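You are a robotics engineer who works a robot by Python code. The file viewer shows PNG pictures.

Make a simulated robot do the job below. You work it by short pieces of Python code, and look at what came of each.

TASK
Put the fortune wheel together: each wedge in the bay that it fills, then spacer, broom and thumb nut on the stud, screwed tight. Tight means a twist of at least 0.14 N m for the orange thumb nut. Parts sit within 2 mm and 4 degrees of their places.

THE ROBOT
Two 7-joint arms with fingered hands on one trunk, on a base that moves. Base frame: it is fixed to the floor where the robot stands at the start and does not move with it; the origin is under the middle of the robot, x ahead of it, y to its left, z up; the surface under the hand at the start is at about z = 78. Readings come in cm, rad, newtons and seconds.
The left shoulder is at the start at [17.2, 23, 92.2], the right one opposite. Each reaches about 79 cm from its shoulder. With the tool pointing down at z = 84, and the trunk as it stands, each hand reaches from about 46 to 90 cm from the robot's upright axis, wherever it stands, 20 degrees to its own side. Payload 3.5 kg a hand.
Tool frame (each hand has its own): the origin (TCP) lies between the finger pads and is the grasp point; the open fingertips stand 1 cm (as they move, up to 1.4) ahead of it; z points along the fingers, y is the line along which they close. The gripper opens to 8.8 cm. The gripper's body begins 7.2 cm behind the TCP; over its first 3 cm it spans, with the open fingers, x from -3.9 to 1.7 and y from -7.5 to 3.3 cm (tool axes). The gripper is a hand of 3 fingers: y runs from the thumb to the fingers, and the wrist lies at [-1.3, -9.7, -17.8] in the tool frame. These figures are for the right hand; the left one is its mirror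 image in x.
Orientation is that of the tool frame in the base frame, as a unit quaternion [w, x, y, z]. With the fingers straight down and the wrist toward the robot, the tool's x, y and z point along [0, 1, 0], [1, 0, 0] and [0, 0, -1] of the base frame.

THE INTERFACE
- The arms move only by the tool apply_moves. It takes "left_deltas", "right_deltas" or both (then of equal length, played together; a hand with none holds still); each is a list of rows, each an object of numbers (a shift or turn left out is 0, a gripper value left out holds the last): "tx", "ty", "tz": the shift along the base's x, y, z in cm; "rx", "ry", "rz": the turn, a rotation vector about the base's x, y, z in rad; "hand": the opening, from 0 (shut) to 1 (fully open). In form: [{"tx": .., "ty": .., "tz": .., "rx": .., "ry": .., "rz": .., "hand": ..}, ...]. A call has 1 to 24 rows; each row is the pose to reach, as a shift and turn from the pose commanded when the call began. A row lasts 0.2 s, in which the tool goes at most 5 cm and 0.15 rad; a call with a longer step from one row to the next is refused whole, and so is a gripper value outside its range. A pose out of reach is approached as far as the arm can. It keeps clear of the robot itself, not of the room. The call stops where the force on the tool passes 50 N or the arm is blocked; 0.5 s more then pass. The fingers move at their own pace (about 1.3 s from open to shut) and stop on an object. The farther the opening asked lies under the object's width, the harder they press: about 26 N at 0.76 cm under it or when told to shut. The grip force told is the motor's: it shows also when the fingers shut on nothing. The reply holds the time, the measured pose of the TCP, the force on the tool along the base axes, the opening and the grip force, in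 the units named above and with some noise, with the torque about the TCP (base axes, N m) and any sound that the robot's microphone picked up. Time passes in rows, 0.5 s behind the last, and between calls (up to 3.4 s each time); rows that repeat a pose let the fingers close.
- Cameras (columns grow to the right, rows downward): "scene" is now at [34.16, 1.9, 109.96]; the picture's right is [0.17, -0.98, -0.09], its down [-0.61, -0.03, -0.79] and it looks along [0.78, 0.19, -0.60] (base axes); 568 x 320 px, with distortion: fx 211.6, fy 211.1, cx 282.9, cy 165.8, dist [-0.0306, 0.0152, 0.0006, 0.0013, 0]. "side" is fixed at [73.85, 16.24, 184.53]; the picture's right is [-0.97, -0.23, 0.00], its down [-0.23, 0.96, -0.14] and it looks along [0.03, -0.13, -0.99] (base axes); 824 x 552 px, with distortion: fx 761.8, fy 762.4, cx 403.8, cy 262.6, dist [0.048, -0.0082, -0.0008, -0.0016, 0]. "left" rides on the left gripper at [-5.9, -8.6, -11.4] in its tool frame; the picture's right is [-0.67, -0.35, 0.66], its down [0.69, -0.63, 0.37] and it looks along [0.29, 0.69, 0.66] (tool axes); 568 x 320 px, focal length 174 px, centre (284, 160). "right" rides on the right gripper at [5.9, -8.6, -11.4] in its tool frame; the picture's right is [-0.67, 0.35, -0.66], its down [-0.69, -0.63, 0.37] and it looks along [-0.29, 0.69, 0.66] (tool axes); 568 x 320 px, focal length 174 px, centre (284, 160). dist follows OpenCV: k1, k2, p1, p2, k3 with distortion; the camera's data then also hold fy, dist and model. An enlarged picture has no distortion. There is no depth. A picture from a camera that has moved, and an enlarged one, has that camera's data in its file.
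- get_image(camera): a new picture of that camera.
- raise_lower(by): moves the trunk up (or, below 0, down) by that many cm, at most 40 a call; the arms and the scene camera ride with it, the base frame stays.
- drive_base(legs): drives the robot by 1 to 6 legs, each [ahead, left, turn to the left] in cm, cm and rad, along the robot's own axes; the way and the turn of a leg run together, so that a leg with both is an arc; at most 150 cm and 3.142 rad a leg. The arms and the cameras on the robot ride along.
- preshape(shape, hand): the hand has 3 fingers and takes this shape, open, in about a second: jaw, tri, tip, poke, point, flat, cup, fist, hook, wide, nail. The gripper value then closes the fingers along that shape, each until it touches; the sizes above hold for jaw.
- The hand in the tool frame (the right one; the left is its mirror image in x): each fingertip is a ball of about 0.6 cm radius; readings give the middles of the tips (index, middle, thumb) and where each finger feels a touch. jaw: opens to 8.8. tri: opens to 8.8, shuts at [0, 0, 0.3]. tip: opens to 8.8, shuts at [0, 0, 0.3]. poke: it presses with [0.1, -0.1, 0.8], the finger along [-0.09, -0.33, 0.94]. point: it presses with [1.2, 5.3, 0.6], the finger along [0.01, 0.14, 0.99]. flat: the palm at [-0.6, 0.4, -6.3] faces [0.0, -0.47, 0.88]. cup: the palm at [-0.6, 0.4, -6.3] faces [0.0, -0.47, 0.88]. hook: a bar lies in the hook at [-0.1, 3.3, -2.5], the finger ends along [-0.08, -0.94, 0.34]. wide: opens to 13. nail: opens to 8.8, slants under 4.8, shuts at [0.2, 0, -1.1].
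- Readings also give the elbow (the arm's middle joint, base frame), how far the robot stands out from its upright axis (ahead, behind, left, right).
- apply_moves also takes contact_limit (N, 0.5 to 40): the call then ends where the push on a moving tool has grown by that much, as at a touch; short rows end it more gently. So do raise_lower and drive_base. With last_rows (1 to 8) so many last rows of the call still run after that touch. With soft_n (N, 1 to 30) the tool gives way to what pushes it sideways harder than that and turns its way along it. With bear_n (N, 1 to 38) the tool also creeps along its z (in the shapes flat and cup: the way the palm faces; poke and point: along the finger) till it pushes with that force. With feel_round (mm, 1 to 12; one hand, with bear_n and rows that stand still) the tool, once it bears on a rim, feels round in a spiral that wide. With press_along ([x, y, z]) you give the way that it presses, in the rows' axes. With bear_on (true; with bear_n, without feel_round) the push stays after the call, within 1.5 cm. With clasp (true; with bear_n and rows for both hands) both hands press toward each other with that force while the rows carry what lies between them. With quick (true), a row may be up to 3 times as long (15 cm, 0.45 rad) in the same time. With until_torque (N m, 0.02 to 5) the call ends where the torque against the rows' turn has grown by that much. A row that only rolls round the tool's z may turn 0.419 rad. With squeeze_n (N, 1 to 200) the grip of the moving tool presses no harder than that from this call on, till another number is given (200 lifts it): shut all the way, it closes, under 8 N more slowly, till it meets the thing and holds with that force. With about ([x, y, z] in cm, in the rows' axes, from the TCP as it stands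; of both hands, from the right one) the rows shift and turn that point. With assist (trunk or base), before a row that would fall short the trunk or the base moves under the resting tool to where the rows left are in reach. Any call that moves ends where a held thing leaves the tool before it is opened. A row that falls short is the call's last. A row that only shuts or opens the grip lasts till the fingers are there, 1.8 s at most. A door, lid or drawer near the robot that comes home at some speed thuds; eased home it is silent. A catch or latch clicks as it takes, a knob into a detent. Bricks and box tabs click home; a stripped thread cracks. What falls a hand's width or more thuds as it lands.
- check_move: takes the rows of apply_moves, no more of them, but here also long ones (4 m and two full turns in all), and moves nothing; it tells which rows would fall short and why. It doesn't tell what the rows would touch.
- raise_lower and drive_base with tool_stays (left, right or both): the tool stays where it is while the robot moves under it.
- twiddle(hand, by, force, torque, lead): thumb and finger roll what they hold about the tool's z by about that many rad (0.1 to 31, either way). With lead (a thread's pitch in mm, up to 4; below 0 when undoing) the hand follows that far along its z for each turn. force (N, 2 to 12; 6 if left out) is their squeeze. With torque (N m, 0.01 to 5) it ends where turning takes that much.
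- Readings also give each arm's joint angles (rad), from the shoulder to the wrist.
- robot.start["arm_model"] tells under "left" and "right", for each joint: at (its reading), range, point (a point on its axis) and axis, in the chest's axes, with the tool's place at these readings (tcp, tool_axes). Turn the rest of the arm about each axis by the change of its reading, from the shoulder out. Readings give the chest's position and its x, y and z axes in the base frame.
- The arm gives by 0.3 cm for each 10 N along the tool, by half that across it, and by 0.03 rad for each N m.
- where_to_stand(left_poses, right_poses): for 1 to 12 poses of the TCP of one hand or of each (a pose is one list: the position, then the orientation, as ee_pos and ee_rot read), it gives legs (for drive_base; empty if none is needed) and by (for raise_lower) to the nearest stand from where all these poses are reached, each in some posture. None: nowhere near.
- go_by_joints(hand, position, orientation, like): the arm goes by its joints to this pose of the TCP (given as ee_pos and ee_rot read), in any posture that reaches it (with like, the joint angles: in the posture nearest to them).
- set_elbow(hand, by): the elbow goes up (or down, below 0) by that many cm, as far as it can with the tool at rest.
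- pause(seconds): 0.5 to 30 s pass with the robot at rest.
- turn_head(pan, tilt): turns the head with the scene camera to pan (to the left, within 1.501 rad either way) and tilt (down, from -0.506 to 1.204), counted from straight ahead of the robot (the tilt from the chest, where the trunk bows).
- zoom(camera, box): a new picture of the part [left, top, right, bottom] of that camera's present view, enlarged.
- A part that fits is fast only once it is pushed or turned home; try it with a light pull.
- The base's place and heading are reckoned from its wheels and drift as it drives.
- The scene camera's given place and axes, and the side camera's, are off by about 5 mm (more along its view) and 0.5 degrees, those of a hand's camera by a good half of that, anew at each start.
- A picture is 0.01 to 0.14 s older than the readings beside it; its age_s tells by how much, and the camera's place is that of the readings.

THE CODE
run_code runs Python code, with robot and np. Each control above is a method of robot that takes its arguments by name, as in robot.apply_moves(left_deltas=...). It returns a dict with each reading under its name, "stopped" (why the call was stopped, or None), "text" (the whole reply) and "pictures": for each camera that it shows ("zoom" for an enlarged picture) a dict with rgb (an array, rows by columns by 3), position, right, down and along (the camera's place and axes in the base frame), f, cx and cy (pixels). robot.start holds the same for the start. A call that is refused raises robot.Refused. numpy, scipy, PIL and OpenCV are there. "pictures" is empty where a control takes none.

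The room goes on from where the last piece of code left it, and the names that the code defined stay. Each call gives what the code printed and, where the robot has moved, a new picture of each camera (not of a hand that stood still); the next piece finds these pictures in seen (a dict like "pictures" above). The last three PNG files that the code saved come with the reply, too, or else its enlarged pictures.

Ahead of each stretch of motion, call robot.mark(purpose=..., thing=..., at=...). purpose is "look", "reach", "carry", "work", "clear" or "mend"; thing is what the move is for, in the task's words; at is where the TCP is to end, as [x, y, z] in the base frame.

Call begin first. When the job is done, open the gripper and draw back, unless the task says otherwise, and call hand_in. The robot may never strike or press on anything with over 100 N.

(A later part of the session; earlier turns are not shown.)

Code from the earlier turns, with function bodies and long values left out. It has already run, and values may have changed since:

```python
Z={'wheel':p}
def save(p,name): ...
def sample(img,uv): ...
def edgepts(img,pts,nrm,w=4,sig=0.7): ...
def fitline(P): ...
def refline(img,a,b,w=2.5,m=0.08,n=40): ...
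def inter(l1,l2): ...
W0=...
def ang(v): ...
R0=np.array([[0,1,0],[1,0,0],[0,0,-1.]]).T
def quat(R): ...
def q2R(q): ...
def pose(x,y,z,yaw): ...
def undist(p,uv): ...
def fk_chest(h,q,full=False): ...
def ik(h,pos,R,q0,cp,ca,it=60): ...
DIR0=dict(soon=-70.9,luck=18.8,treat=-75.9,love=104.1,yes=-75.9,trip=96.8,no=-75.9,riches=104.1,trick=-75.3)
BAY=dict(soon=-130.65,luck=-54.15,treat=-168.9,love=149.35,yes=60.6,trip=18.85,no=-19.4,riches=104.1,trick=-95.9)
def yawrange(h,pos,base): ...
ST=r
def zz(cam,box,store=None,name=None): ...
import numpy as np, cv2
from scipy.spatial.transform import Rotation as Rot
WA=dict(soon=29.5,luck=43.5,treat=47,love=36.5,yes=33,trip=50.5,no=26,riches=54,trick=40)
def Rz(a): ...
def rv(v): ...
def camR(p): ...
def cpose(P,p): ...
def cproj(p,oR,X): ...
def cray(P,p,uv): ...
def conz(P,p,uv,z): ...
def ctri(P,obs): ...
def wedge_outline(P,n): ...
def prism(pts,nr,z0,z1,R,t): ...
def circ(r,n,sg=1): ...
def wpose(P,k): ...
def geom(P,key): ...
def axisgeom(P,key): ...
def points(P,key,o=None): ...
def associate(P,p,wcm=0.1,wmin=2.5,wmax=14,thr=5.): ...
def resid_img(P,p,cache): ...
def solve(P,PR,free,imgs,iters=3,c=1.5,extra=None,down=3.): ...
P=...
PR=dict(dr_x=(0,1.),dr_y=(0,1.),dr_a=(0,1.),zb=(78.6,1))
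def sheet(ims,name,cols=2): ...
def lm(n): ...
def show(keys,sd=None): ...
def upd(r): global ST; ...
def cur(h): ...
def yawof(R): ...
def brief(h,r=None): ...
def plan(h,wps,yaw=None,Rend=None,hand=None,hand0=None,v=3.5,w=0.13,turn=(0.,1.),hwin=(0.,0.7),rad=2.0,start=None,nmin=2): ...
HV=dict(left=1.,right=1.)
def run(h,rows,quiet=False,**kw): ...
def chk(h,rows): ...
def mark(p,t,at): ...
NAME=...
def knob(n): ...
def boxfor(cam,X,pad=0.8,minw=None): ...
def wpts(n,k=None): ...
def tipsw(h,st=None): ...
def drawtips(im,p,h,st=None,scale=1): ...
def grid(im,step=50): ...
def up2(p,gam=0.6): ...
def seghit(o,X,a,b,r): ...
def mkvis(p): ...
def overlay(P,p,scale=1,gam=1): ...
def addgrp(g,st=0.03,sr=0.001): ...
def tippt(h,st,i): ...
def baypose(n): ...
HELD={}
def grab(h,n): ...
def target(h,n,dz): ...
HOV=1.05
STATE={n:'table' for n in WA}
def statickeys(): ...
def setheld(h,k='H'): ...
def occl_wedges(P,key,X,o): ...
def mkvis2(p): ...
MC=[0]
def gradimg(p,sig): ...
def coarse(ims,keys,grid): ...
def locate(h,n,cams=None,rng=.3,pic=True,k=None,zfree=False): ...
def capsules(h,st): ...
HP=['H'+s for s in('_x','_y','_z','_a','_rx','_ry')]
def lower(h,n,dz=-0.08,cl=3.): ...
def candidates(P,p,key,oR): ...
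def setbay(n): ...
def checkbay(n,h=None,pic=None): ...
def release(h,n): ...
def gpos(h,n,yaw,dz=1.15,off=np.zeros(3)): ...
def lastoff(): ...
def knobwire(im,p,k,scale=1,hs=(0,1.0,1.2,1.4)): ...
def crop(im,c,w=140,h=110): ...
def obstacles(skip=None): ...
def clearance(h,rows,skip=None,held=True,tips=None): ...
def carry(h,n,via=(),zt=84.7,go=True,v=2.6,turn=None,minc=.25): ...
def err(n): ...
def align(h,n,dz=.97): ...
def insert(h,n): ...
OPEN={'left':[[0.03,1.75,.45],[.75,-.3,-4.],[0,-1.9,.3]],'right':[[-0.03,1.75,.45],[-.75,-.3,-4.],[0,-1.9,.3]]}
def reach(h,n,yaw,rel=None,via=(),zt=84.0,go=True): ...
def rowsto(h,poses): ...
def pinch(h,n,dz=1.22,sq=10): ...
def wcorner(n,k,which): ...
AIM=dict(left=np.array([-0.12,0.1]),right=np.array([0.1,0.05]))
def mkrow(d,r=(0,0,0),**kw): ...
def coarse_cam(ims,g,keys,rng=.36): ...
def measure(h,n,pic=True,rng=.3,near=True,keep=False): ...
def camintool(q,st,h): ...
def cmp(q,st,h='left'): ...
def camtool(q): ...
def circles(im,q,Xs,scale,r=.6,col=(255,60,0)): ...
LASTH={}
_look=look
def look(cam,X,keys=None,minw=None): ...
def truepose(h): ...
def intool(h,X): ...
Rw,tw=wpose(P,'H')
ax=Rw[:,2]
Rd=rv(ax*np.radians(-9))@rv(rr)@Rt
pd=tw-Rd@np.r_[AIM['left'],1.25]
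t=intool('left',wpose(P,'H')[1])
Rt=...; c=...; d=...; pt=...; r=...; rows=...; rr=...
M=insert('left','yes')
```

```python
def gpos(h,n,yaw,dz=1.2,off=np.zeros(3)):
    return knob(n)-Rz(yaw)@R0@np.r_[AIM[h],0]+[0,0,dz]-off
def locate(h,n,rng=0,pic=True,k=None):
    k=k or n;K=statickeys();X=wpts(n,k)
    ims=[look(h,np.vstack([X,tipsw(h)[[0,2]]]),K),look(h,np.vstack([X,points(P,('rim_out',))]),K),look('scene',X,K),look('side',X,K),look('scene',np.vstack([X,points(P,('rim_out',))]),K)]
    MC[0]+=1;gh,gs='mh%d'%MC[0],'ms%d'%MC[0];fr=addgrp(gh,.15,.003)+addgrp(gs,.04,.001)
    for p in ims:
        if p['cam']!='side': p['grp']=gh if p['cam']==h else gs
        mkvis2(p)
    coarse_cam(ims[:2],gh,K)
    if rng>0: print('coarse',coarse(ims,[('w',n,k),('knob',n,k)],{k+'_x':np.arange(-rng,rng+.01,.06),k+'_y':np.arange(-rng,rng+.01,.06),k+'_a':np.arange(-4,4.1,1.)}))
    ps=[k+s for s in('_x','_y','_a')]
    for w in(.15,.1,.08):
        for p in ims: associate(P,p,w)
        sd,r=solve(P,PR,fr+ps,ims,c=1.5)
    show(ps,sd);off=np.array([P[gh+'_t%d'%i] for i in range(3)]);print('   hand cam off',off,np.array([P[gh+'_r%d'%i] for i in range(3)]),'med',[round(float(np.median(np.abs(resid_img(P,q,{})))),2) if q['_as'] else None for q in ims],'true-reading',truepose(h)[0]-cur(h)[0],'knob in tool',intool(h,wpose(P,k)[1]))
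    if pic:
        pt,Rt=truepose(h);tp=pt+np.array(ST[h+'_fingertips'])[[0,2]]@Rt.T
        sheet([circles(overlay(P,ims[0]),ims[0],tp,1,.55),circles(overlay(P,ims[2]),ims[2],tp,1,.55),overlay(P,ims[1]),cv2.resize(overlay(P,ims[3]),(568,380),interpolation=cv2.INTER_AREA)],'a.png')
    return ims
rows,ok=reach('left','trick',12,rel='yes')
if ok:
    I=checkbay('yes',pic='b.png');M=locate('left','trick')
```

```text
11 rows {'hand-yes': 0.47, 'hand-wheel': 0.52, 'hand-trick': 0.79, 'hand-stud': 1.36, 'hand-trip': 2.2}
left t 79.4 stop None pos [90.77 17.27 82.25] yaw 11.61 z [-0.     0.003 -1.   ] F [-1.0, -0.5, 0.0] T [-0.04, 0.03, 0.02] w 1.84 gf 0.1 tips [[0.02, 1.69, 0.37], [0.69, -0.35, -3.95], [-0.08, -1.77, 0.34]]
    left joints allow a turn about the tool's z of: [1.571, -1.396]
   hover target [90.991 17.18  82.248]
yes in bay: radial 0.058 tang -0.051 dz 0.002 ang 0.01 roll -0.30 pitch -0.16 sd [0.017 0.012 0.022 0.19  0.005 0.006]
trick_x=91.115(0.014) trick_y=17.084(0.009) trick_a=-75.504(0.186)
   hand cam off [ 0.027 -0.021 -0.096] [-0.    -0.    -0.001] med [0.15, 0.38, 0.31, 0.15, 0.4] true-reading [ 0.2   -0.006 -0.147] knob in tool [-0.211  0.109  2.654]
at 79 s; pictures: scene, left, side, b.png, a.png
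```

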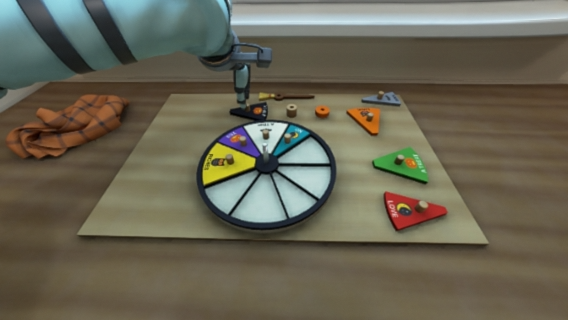

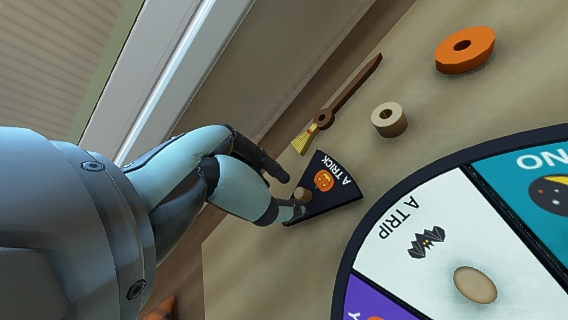

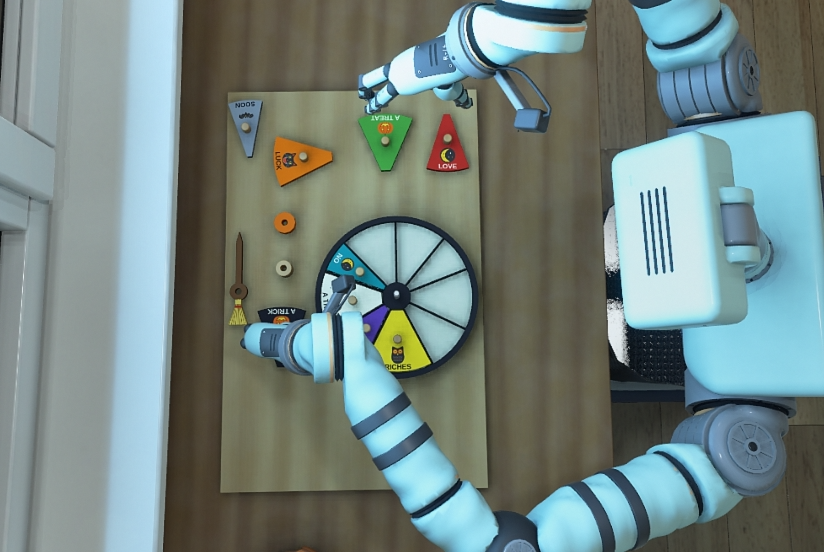

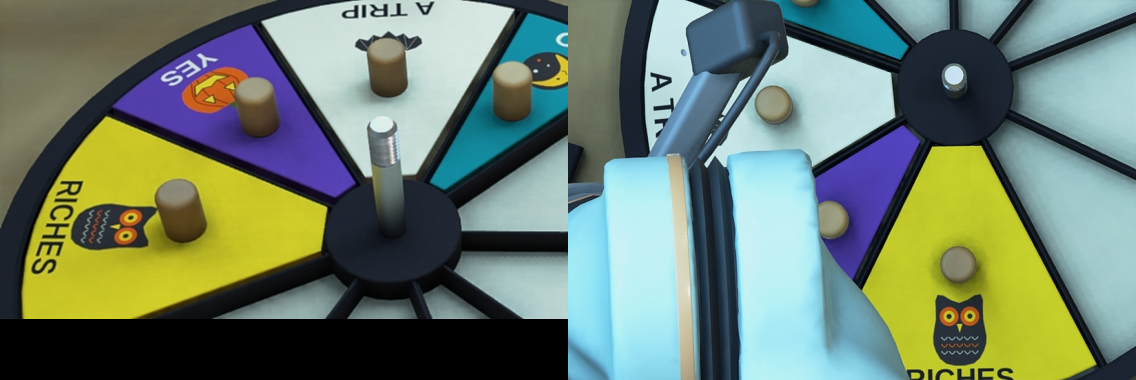

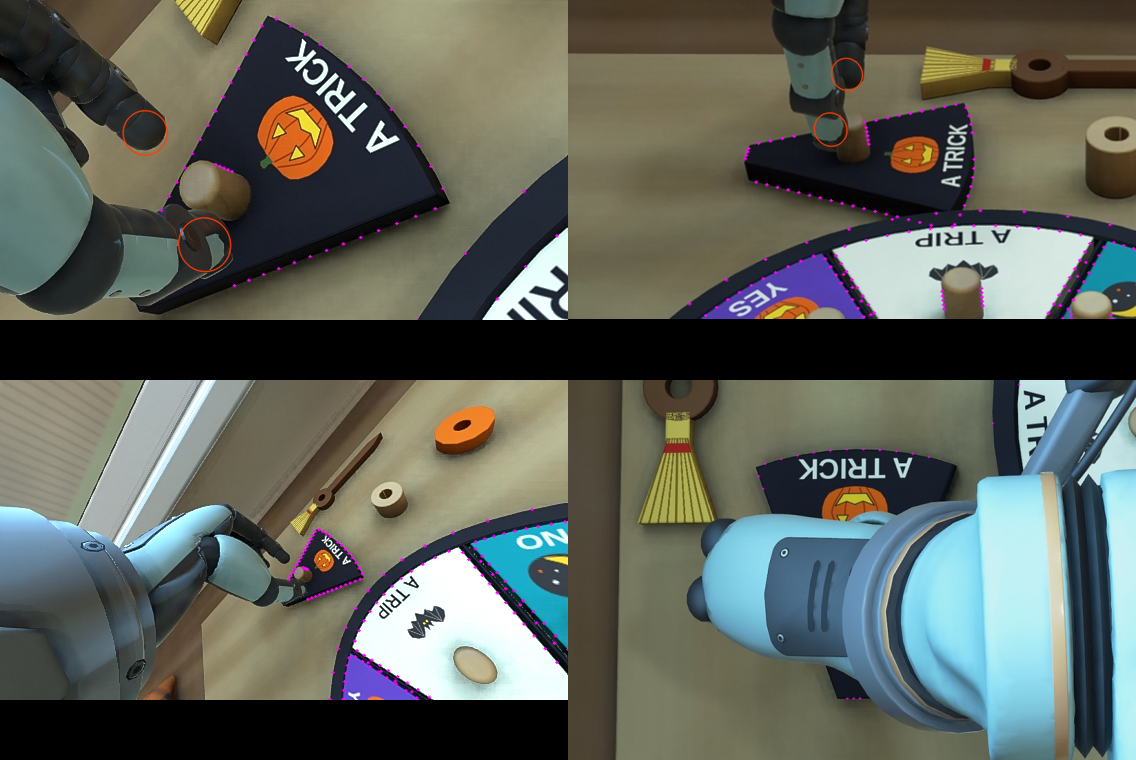

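```python
SM={}
def cube(c,r,z0,z1): return np.array([[c[0]+a,c[1]+b,z] for a in(-r,r) for b in(-r,r) for z in(z0,z1)])
for nm,c,r_ in[('sp',(93.1,7.6),1.3),('nut',(94.7,1.3),1.6),('br',(99.3,9.5),4.5)]:
    for cam,src_ in(('left',M[0]),('scene',M[2]),('side',M[3])):
        q=_look(cam,cube(c,r_,78.6,80.7))
        if 'grp' in src_: q['grp']=src_['grp']
        mkvis2(q);SM[nm,cam]=q
def pinch(h,n,dz=1.25,sq=7):
    p,R=cur(h);k=intool(h,knob(n));d=R@np.r_[k[:2]-AIM[h],0];d[2]=dz-k[2]
    rr=Rot.from_matrix(Rz(yawof(R))@R0@R.T).as_rotvec();rr[2]=0
    r=run(h,[mkrow([d[0],d[1],d[2]*f],rr) for f in(.25,.6,.88,1.)],contact_limit=3.5,quiet=True)
    for it in range(2):
        locate(h,n,pic=False);p,R=cur(h);k=intool(h,knob(n));print('at grasp: knob in tool',k,r['stopped'],r[h+'_wrist_force'])
        if k[2]>1.8: print('too high');return False
        d=R@np.r_[k[:2]-AIM[h],0];d[2]=0
        if k[2]<1.17: d[2]=1.27-k[2]
        if k[2]>1.38: d[2]=1.27-k[2]
        ex=abs(k[0]-AIM[h][0]);need=ex>.09 or abs(k[1]-AIM[h][1])>.25 or d[2]!=0
        if ex>.2 and it==0: r=run(h,[mkrow(d)],quiet=True);continue
        break
    r=run(h,[mkrow(d),mkrow(d,hand=0.)] if need else [dict(hand=0.)],squeeze_n=sq)
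    grab(h,n);STATE[n]='hand'
    measure(h,n,near=False,rng=.225)
    t=intool(h,wpose(P,'H')[1]);good=r[h+'_grip_width']>.4 and r[h+'_grasp_force']>2.8 and abs(t[0]-AIM[h][0])<.17 and t[2]<1.45
    print('knob in tool',t,'good' if good else 'CHECK');return good
if pinch('left','trick'):
    rows,ok=carry('left','trick',via=[(85,2.5)])
    if ok: M=measure('left','trick',rng=.3)
```

```text
trick_x=91.114(0.013) trick_y=17.084(0.009) trick_a=-75.532(0.190)
   hand cam off [ 0.1   -0.015 -0.043] [-0.    -0.001 -0.001] med [0.14, 0.36, 0.29, 0.19, 0.42] true-reading [0.033 0.064 0.034] knob in tool [-0.075  0.008  1.226]
at grasp: knob in tool [-0.075  0.008  1.226] None [0.6, 0.3, -0.1]
left t 82.0 stop None pos [91.05 17.09 80.66] yaw 11.61 z [ 0.003 -0.005 -1.   ] F [-0.6, -0.6, 0.3] T [0.01, 0.02, 0.0] w 0.63 gf 7.3 tips [[-0.06, 0.91, 0.39], [0.72, -0.32, -4.4], [-0.04, -1.09, 0.27]]
    left_mean force: [0.03, -0.2, 0.38] | left_touch: [[-0.28, 0.5, 0.39], -, [-0.04, -0.57, 0.22]] | right_mean force: [-0.14, -0.05, -0.14] | left joints allow a turn about the tool's z of: [1.571, -1.396]
wedge-bay: radial -16.496 tang 13.327 dz -1.162 ang 16.58 roll -2.06 pitch -1.38 deg med [0.18, 0.39, 0.27, 0.41, 0.17]
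   hand cam off [ 0.11  -0.015 -0.044] [-0.    -0.001 -0.001] knob in tool [-0.159  0.097  1.184] [ 0.007  0.044 -0.999] az -179.78
knob in tool [-0.159  0.097  1.184] good
14 rows; end yaw -5.0 {'held-wheel': 0.26, 'held-no': 0.58, 'hand-wheel': 1.16, 'held-stud': 1.57, 'held-sp': 2.01}
left t 85.3 stop None pos [76.17  1.95 83.03] yaw -4.95 z [ 0.044  0.002 -0.999] F [-0.8, 0.7, 0.1] T [-0.04, 0.02, 0.0] w 0.72 gf 7.1 tips [[-0.1, 0.73, 0.32], [0.65, -0.25, -4.99], [-0.04, -1.09, 0.27]]
    left_touch: [[-0.07, 0.48, 0.32], -, [-0.06, -0.64, 0.22]] | left joints allow a turn about the tool's z of: [2.094, -1.222]
wedge-bay: radial -0.007 tang -0.116 dz 1.208 ang 0.44 roll -0.42 pitch 2.33 deg med [0.41, 0.34, 0.13, 0.34, 0.66]
   hand cam off [ 0.078 -0.063 -0.052] [-0.001 -0.001 -0.002] knob in tool [-0.147  0.039  1.06 ] [-0.035  0.051 -0.998] az 179.92
at 85 s; pictures: scene, left, side, a.png
```

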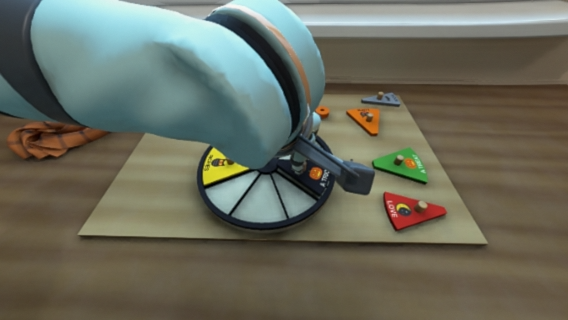

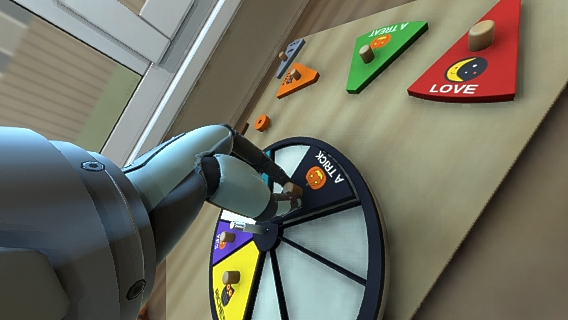

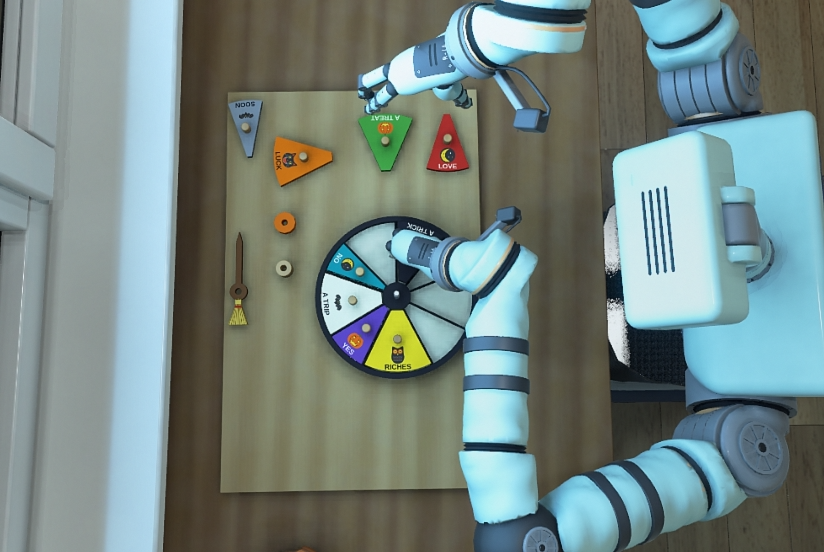

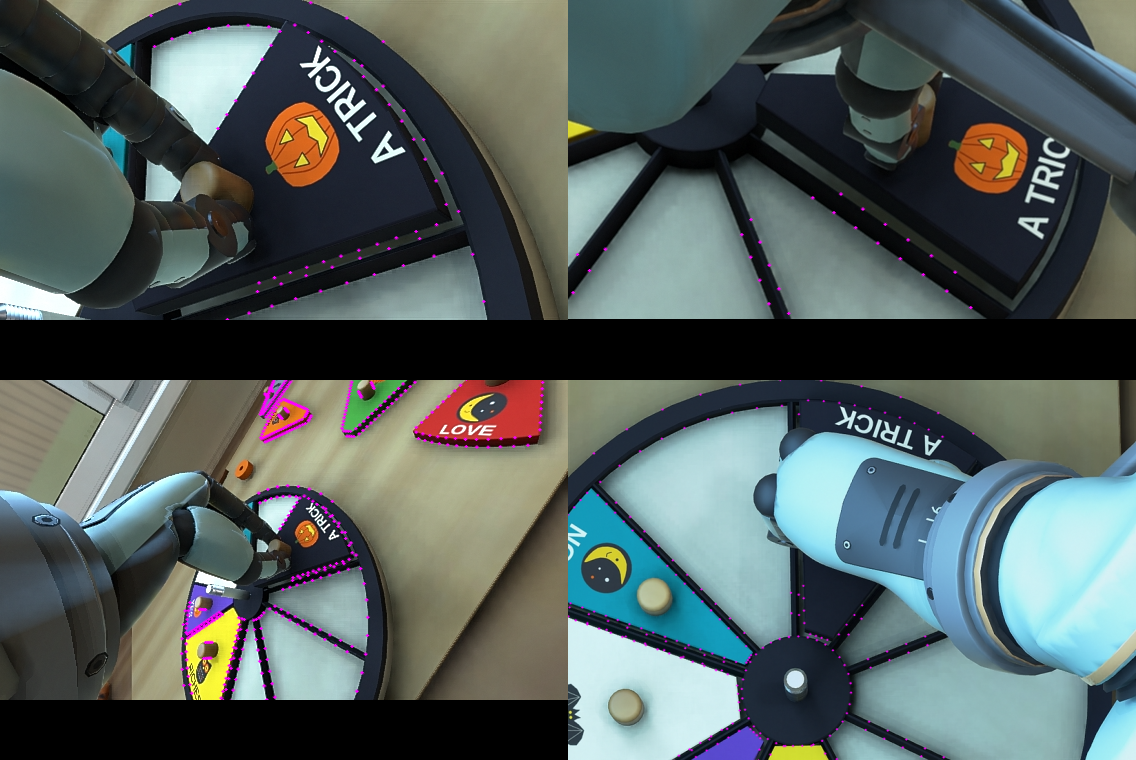

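```python
GX,GY=np.meshgrid(np.arange(-4.5,5,.02),np.arange(-5,5,.02))
def rectify(p,k):
    R,t=wpose(P,k);X=np.stack([GX,GY,0*GX],-1).reshape(-1,3)@R.T+t;u=cproj(p,cpose(P,p),X).reshape(*GX.shape,2).astype(np.float32)
    g=cv2.cvtColor(p['rgb'],cv2.COLOR_RGB2GRAY).astype(np.float32)
    return cv2.remap(g,u[...,0],u[...,1],cv2.INTER_LINEAR,borderValue=0)
TEX={n:rectify(Z[W0[n][0]],n) for n in WA if STATE[n]!='bay'}
def texpts(p,n,k,srch=14):
    cur_=rectify(p,k);ref=TEX[n];out=[];R,t=wpose(P,k);oR=cpose(P,p);hw_=18
    for x,y in[(1.5,-.45),(1.5,.45),(2.3,-.45),(2.3,.45),(3.5,-1.3),(3.5,-.65),(3.55,0),(3.5,.65),(3.5,1.3)]:
        if abs(y)+.4>(x+P['wrk'])*np.tan(np.radians(WA[n]/2))-.3: continue
        X=t+R@[x,y,0];u=cproj(p,oR,X)[0];H,W=p['rgb'].shape[:2]
        if not(12<u[0]<W-12 and 12<u[1]<H-12): continue
        i,j=int(round((y+5)/.02)),int(round((x+4.5)/.02));T=cv2.GaussianBlur(ref,(0,0),1.2)[i-hw_:i+hw_+1,j-hw_:j+hw_+1]
        if T.std()<8: continue
        S=cv2.GaussianBlur(cur_,(0,0),1.0)[i-hw_-srch:i+hw_+srch+1,j-hw_-srch:j+hw_+srch+1];m=cv2.matchTemplate(S,T,cv2.TM_CCOEFF_NORMED)
        a,b=np.unravel_index(m.argmax(),m.shape)
        if m[a,b]<.85 or a in(0,2*srch) or b in(0,2*srch): continue
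        f=lambda l,c,r_:.5*(l-r_)/(l-2*c+r_)
        dy=(a-srch+f(m[a-1,b],m[a,b],m[a+1,b]))*.02;dx=(b-srch+f(m[a,b-1],m[a,b],m[a,b+1]))*.02
        xx,yy=GX[i,j],GY[i,j];uv=cproj(p,oR,t+R@[xx+dx,yy+dy,0])[0]
        out.append(((lambda P,xx=xx,yy=yy,k=k:(lambda R,t:t+R@[xx,yy,0])(*wpose(P,k))),uv,.25*np.hypot(.35,.012*p['f']/np.linalg.norm(X-oR[0]))))
    return out
def refit_tex(h,n,ims):
    fr=sorted({p['grp']+s+str(i) for p in ims if 'grp' in p for s in('_t','_r') for i in range(3)})
    for w in(.12,.1,.08):
        for p in ims: p['pts']=texpts(p,n,'H');associate(P,p,w)
        sd,r=solve(P,PR,fr+HP,ims,c=1.5)
    e,da,tl=err(n);Rw,tw=wpose(P,'H');p,R=cur(h);HELD[h].update(R=R.T@Rw,t=R.T@(tw-p))
    print('TEX',[len(p['pts']) for p in ims],'radial %.3f tang %.3f dz %.3f ang %.2f roll %.2f pitch %.2f'%(*e,da,tl[0],tl[1]),'knob in tool',intool(h,tw),HELD[h]['R'][:,2],'sd',np.array([sd[k] for k in HP]))
_measure=measure
def measure(h,n,pic=True,**kw):
    ims=_measure(h,n,pic=False,**kw)
    if n in TEX: refit_tex(h,n,ims)
    if pic: sheet([overlay(P,ims[0]),overlay(P,ims[2]),overlay(P,ims[1]),cv2.resize(overlay(P,ims[4]),(568,380),interpolation=cv2.INTER_AREA)],'a.png')
    return ims
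refit_tex('left','trick',M)
sheet([overlay(P,M[0],2,.5),overlay(P,M[2],2,.5)],'a.png',1)
```

```text
TEX [9, 9, 8, 8, 5] radial -0.003 tang -0.133 dz 1.202 ang 0.21 roll 0.23 pitch 2.02 knob in tool [-0.151  0.026  1.07 ] [-0.029  0.039 -0.999] sd [0.008 0.006 0.018 0.119 0.005 0.005]
at 85 s; pictures: a.png
```

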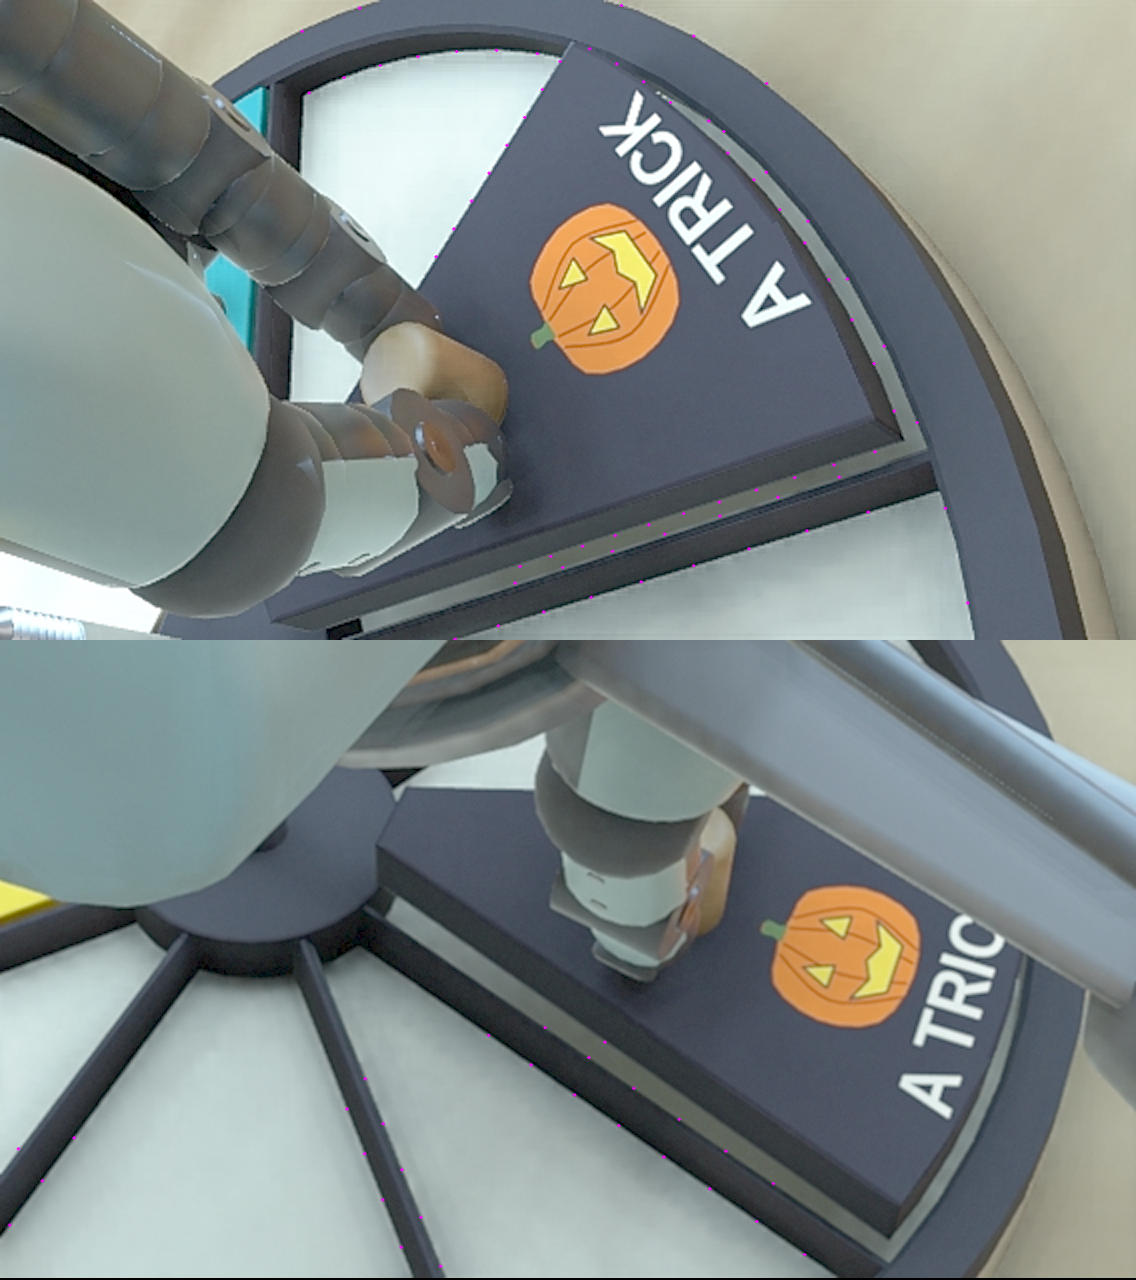

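```python
M=insert('left','trick')
```

```text
wedge-bay: radial 0.008 tang -0.045 dz 0.959 ang -0.17 roll -0.61 pitch -0.35 deg med [0.54, 0.31, 0.19, 0.36, 0.64]
   hand cam off [ 0.08  -0.014 -0.009] [ 0.002  0.001 -0.   ] knob in tool [-0.16   0.046  1.076] [-0.022  0.05  -0.999] az -179.55
TEX [9, 9, 8, 8, 5] radial -0.015 tang -0.023 dz 0.912 ang 0.11 roll 0.28 pitch 0.30 knob in tool [-0.139  0.065  1.126] [-0.033  0.035 -0.999] sd [0.009 0.007 0.018 0.137 0.005 0.005]
to [76.379  1.939 81.828]
left t 87.4 stop None pos [76.32  1.93 81.91] yaw -4.84 z [ 0.028 -0.031 -0.999] F [0.2, 1.9, 0.7] T [0.03, 0.01, -0.01] w 0.73 gf 6.9 tips [[-0.1, 0.73, 0.32], [0.65, -0.25, -4.99], [-0.04, -1.09, 0.27]]
    left_touch: [[-0.13, 0.56, 0.28], -, [-0.16, -0.74, 0.17]] | left joints allow a turn about the tool's z of: [2.269, -1.396]
wedge-bay: radial -0.016 tang -0.108 dz 0.100 ang -0.55 roll 3.34 pitch -0.07 deg med [0.98, 0.34, 0.19, 0.31, 0.61]
   hand cam off [ 0.083 -0.07  -0.034] [ 0.    -0.     0.001] knob in tool [-0.108 -0.067  1.018] [-0.027 -0.027 -0.999] az -179.09
TEX [9, 9, 7, 7, 5] radial 0.008 tang 0.023 dz 0.019 ang 0.11 roll -0.00 pitch 0.04 knob in tool [-0.134  0.062  1.105] [-0.029  0.031 -0.999] sd [0.008 0.004 0.019 0.121 0.005 0.005]
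at 87 s; pictures: scene, left, side, a.png
```

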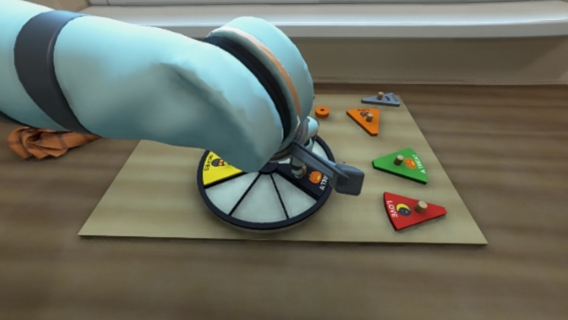

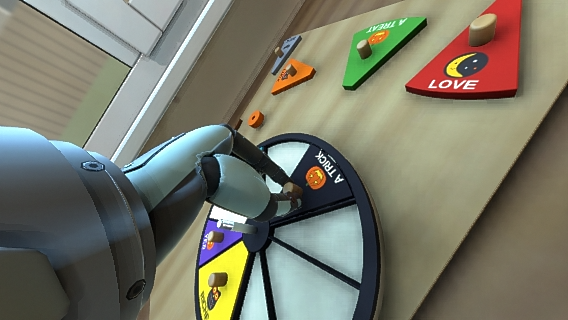

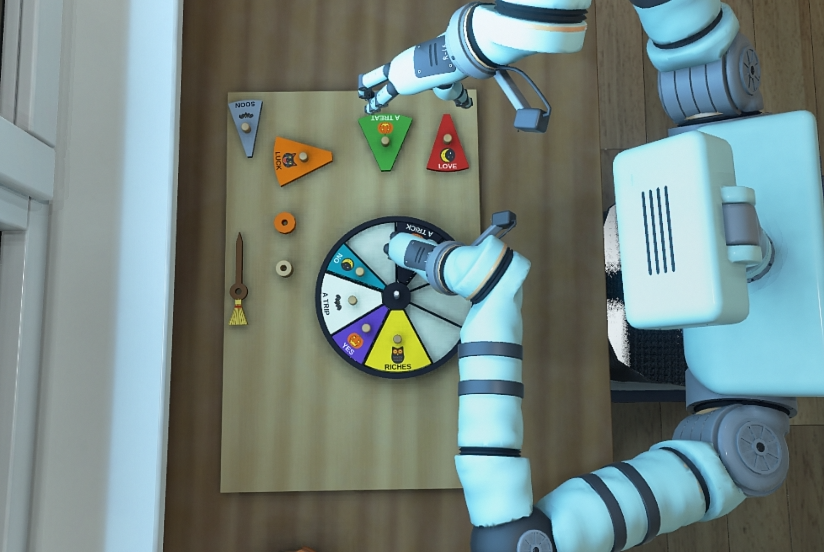

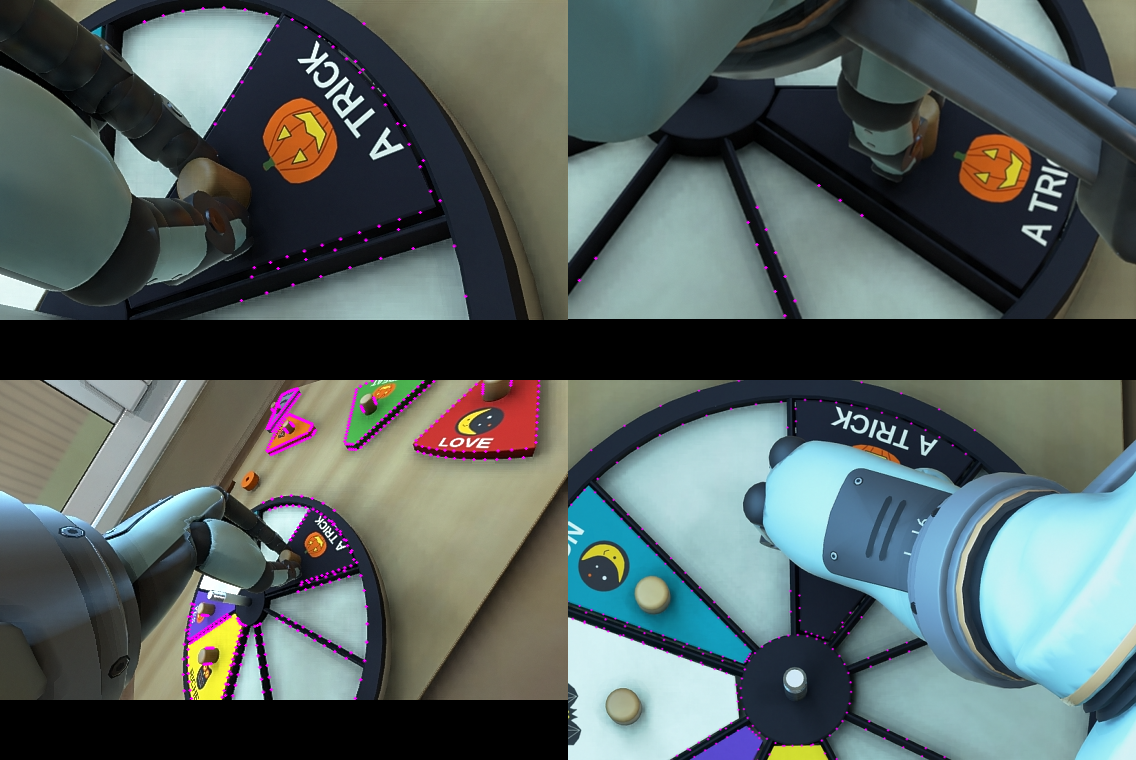

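```python
setbay('trick');p,R=cur('left');park=np.array([68,28,92.])
rows=[dict(hand=.25)]+plan('left',[[p[0],p[1],88.],park],yaw=-18,v=3.8,rad=2.2,turn=(.15,1))
print(clearance('left',rows[1:],held=False,tips=OPEN['left']));c=robot.check_move(left_deltas=rows)['text'];print(c)
if c.startswith('every'):
    mark('clear',NAME['trick'],park);run('left',rows)
def chain(h,seq):
    print(robot.check_move(**{h+'_deltas':rowsto(h,seq)})['text'].split('\n')[0])
up=np.array([0,0,1.]);seq=[]
for n,y in[('love',-10),('treat',40),('luck',25),('soon',18)]:
    t=(BAY[n]-DIR0[n]+180)%360-180;g=knob(n)+1.2*up;b=baypose(n)[1]+1.2*up
    seq+=[(g+4*up,y),(g,y),(b+3*up,y+t),(b,y+t)];print(n,y,y+t,end=' ');chain('right',seq)
stud=np.array([77,7.8,86.5])
for nm,ps,y in[('sp',(93.1,7.6,80.3),14),('broom',(98.7,12.2,79.7),14)]:
    s2=seq+[(np.array(ps)+4*up,y),(np.array(ps),y),(np.array(ps)+[-2,0,7],y),(stud,y)];print(nm,end=' ');chain('right',s2)
```

```text
{'hand-trick': 0.46, 'hand-wheel': 0.56, 'hand-stud': 3.12, 'hand-no': 4.15, 'hand-riches': 6.49}
every row is in reach
left fingertips at the last pose, as now bent (base frame): [[68.8, 27.6, 91.6], [68.0, 28.7, 96.8], [67.0, 28.3, 91.7]]
left t 91.7 stop None pos [68.06 27.98 91.99] yaw -18.14 z [ 0.002 -0.003 -1.   ] F [-0.2, 0.2, 0.1] T [-0.04, -0.02, 0.01] w 2.16 gf 0.0 tips [[-0.04, 1.7, 0.42], [0.8, -0.32, -3.93], [0.06, -1.79, 0.22]]
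    left joints allow a turn about the tool's z of: [0.873, -1.745]
love -10 35.25 every row is in reach
treat 40 -53.0 every row is in reach
luck 25 -47.95 every row is in reach
soon 18 -41.75 every row is in reach
sp every row is in reach
broom every row is in reach
at 92 s; pictures: scene, left, side
```

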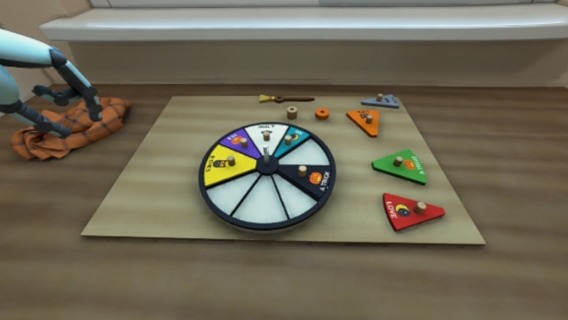

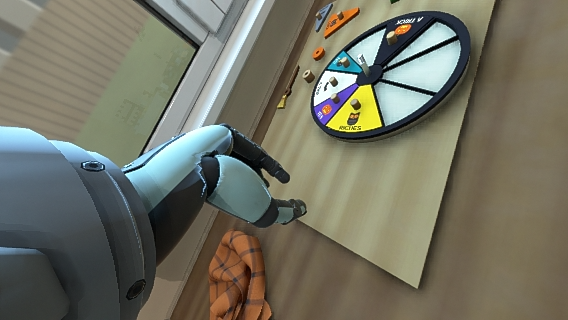

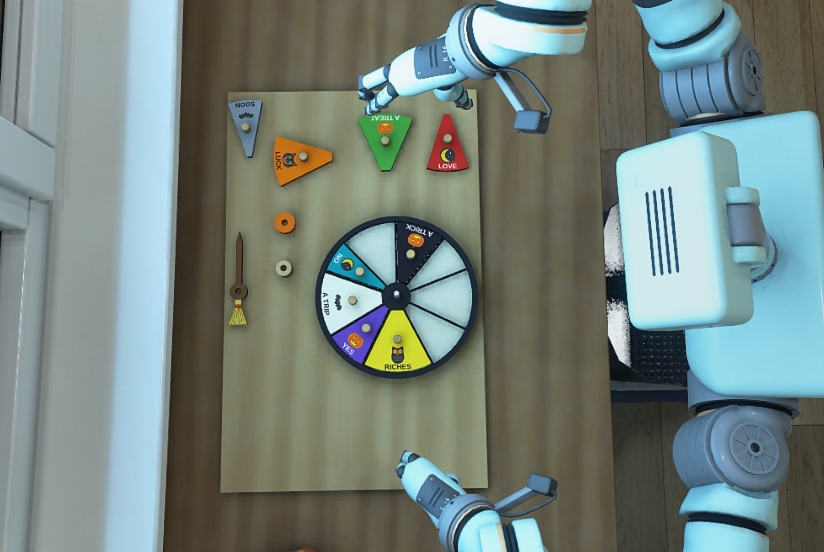

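```python
I=checkbay('trick')
g=gpos('right','love',-8)
mark('reach',NAME['love'],g)
r=upd(robot.preshape(shape='tip',hand='right'));HV['right']=1
rows=plan('right',[g+[0,0,10],g+[0,0,1.9]],yaw=-8,hand=.25,rad=6)
c=robot.check_move(right_deltas=rows)['text'];print(c)
if c.startswith('every'):
    run('right',rows)
    M=locate('right','love')
    pt,Rt=truepose('right');tp=pt+np.array(ST['right_fingertips'])[[0,2]]@Rt.T
    E1=_look('right',tp);E1['grp']=M[0]['grp'];E2=_look('scene',tp);E2['grp']=M[2]['grp']
    sheet([grid(circles(up2(q,.5),q,tp,2,.55)) for q in(E1,E2)],'b.png',1)
```

```text
trick in bay: radial -0.009 tang 0.011 dz 0.098 ang 0.23 roll 1.28 pitch 0.30 sd [0.01  0.008 0.02  0.176 0.006 0.006]
every row is in reach
right fingertips at the last pose, as now bent (base frame): [[80.0, -16.4, 82.4], [74.8, -16.5, 86.3], [70.2, -15.1, 82.4]]
right t 95.6 stop None pos [ 75.37 -15.7   82.62] yaw -7.62 z [-0.    -0.006 -1.   ] F [0.4, 0.6, 0.6] T [-0.01, 0.0, 0.0] w 2.26 gf 0.1 tips [[-0.01, 1.69, 0.3], [-0.71, -0.35, -3.92], [-0.02, -1.81, 0.25]]
    right joints allow a turn about the tool's z of: [5.411, -1.047]
love_x=75.315(0.009) love_y=-15.665(0.008) love_a=104.528(0.153)
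   hand cam off [-0.11   0.154 -0.015] [ 0.002 -0.001  0.   ] med [0.2, 0.47, 0.3, 0.36, 0.46] true-reading [-0.188  0.067 -0.095] knob in tool [-0.002  0.15   3.076]
at 96 s; pictures: scene, right, side, a.png, b.png
```

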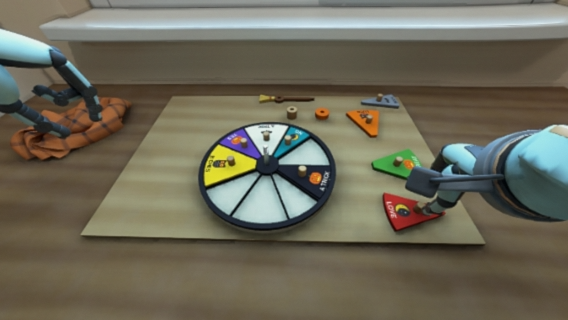

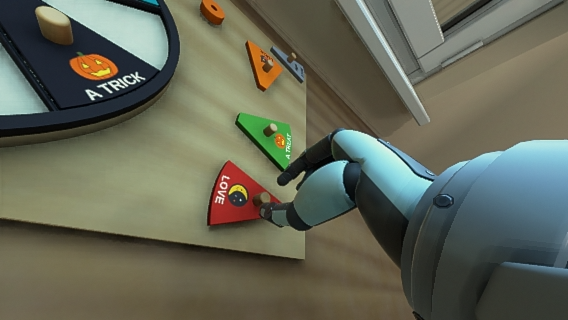

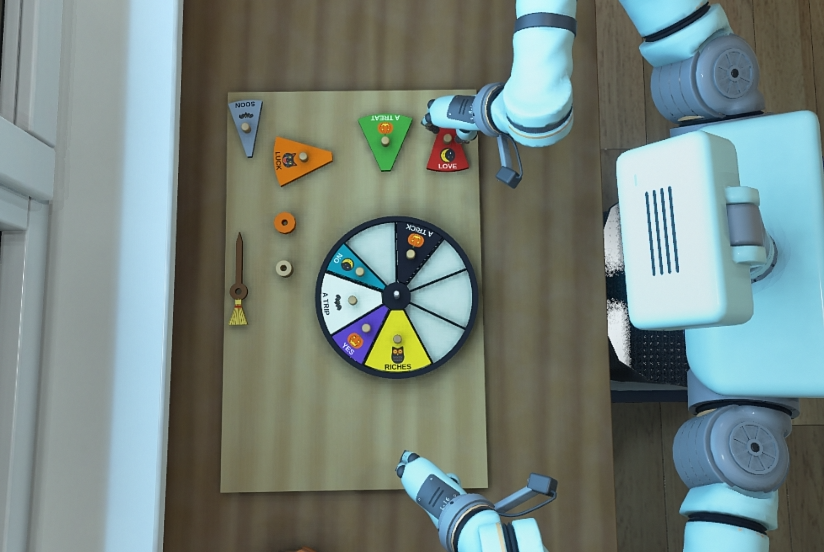

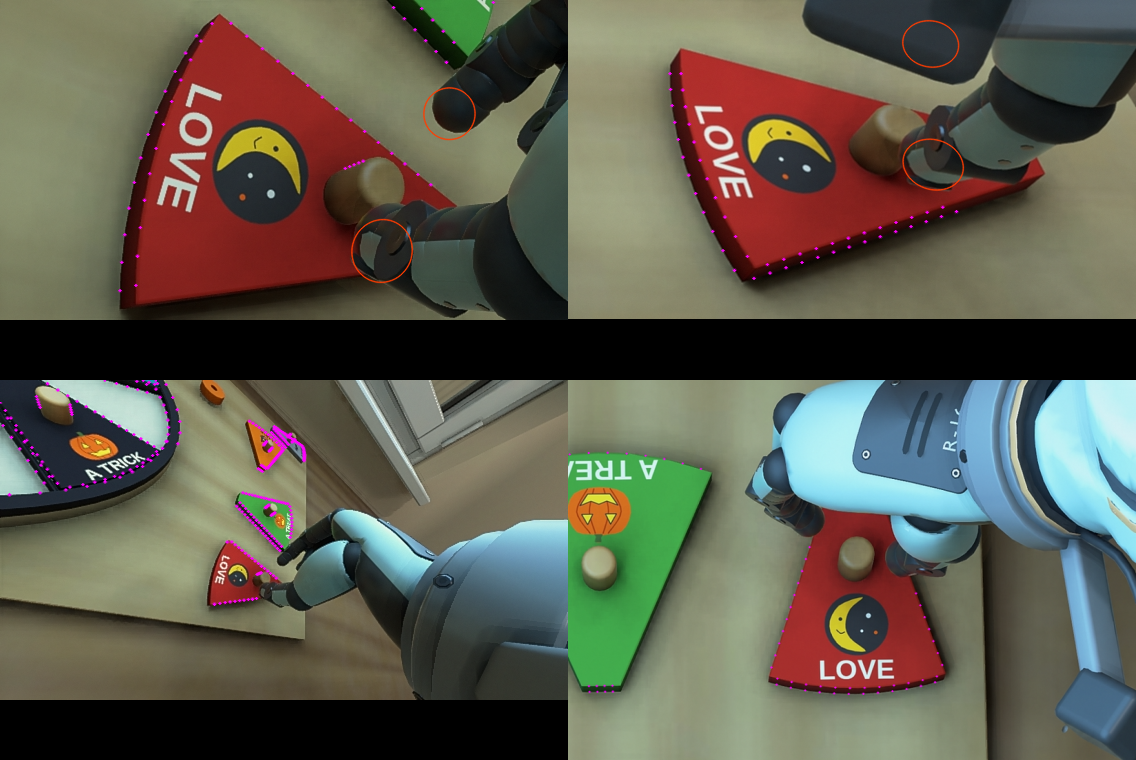

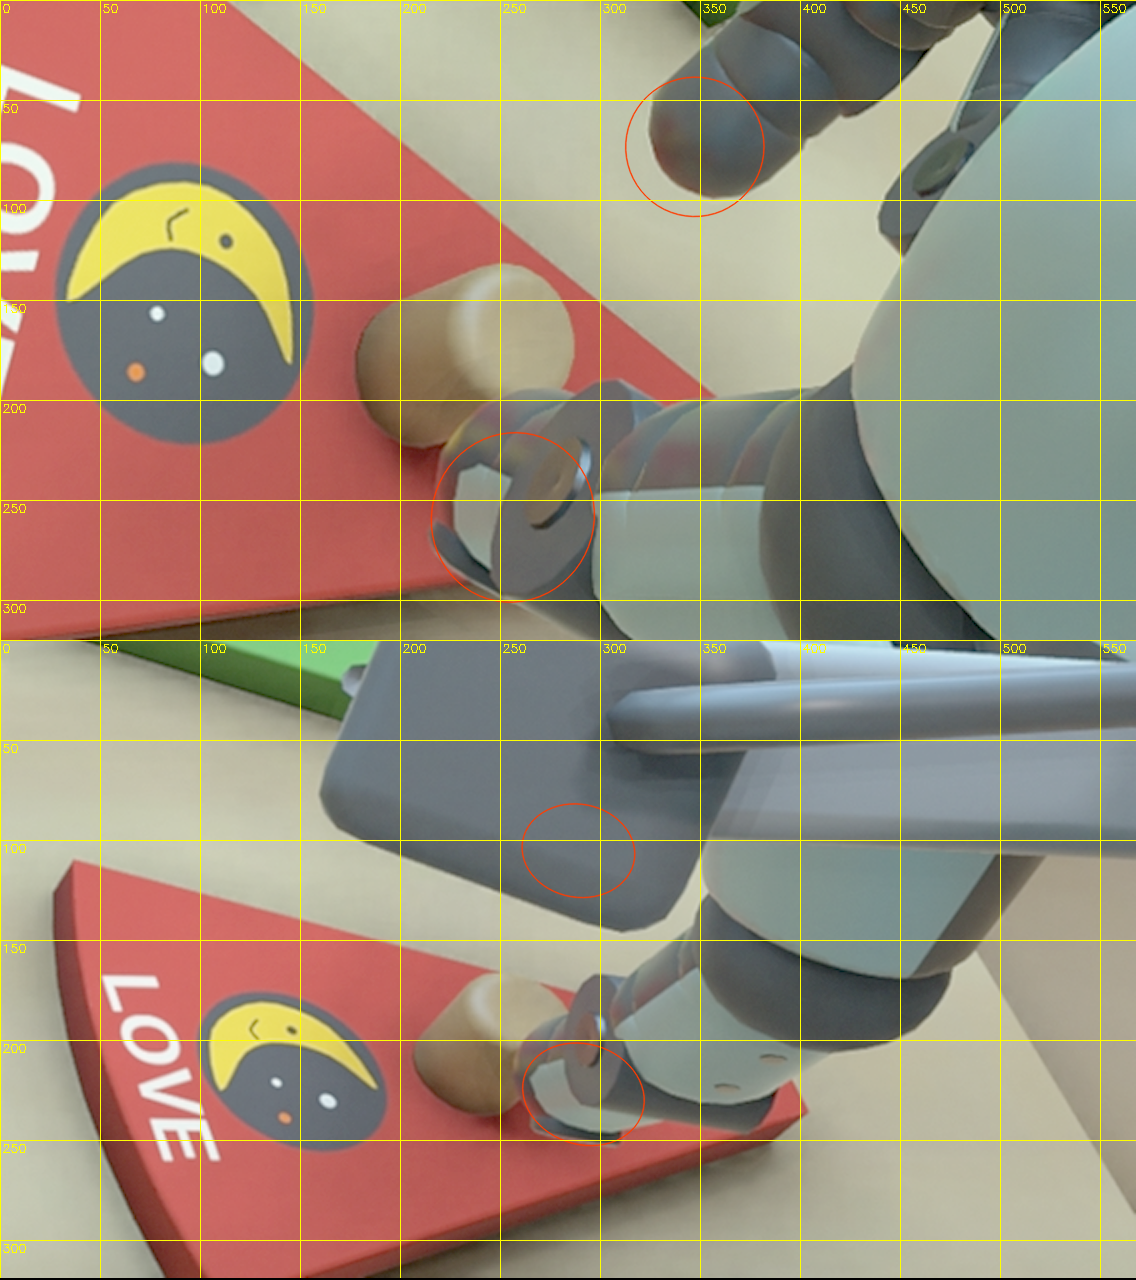

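```python
E3=_look('side',tp);c=cproj(E3,cpose(P,E3),tp.mean(0))[0]
im=(255*(cv2.resize(E3['rgb'],None,fx=4,fy=4,interpolation=cv2.INTER_CUBIC)/255.)**.5).astype(np.uint8);circles(im,E3,tp,4,.55)
x0,y0=int(c[0])-140,int(c[1])-90;print(x0,y0)
im=im[y0*4:(y0+180)*4,x0*4:(x0+280)*4].copy()
for x in range(0,280,20): cv2.putText(im,str(x+x0),(x*4+2,12),0,.4,(255,255,0),1);cv2.line(im,(x*4,0),(x*4,720),(255,255,0),1)
for y in range(0,180,20): cv2.putText(im,str(y+y0),(2,y*4+24),0,.4,(255,255,0),1);cv2.line(im,(0,y*4),(1120,y*4),(255,255,0),1)
save(im,'a.png')
```

```text
277 186
at 96 s; pictures: a.png
```

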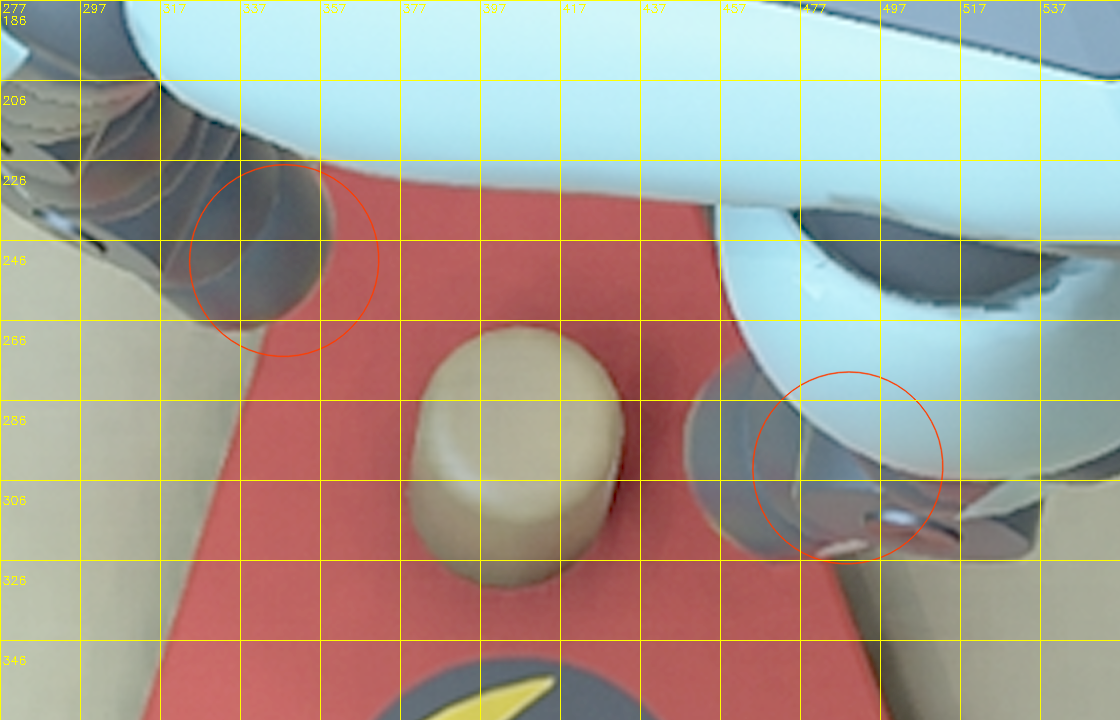

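```python
T_=[]
for nm,a,b in[('index',(356,67),(336.5,244)),('thumb',(260,237),(475,299.5))]:
    X,e=ctri(P,[(E1,a),(E3,b)]);T_.append(Rt.T@(X-pt));print(nm,T_[-1],e)
print(np.mean(T_,0))
```

```text
index [-0.125  1.988  0.393] [0.029 0.029]
thumb [ 0.011 -1.485  0.342] [0.013 0.013]
[-0.057  0.252  0.368]
at 96 s; pictures: none, as the robot has not moved
```

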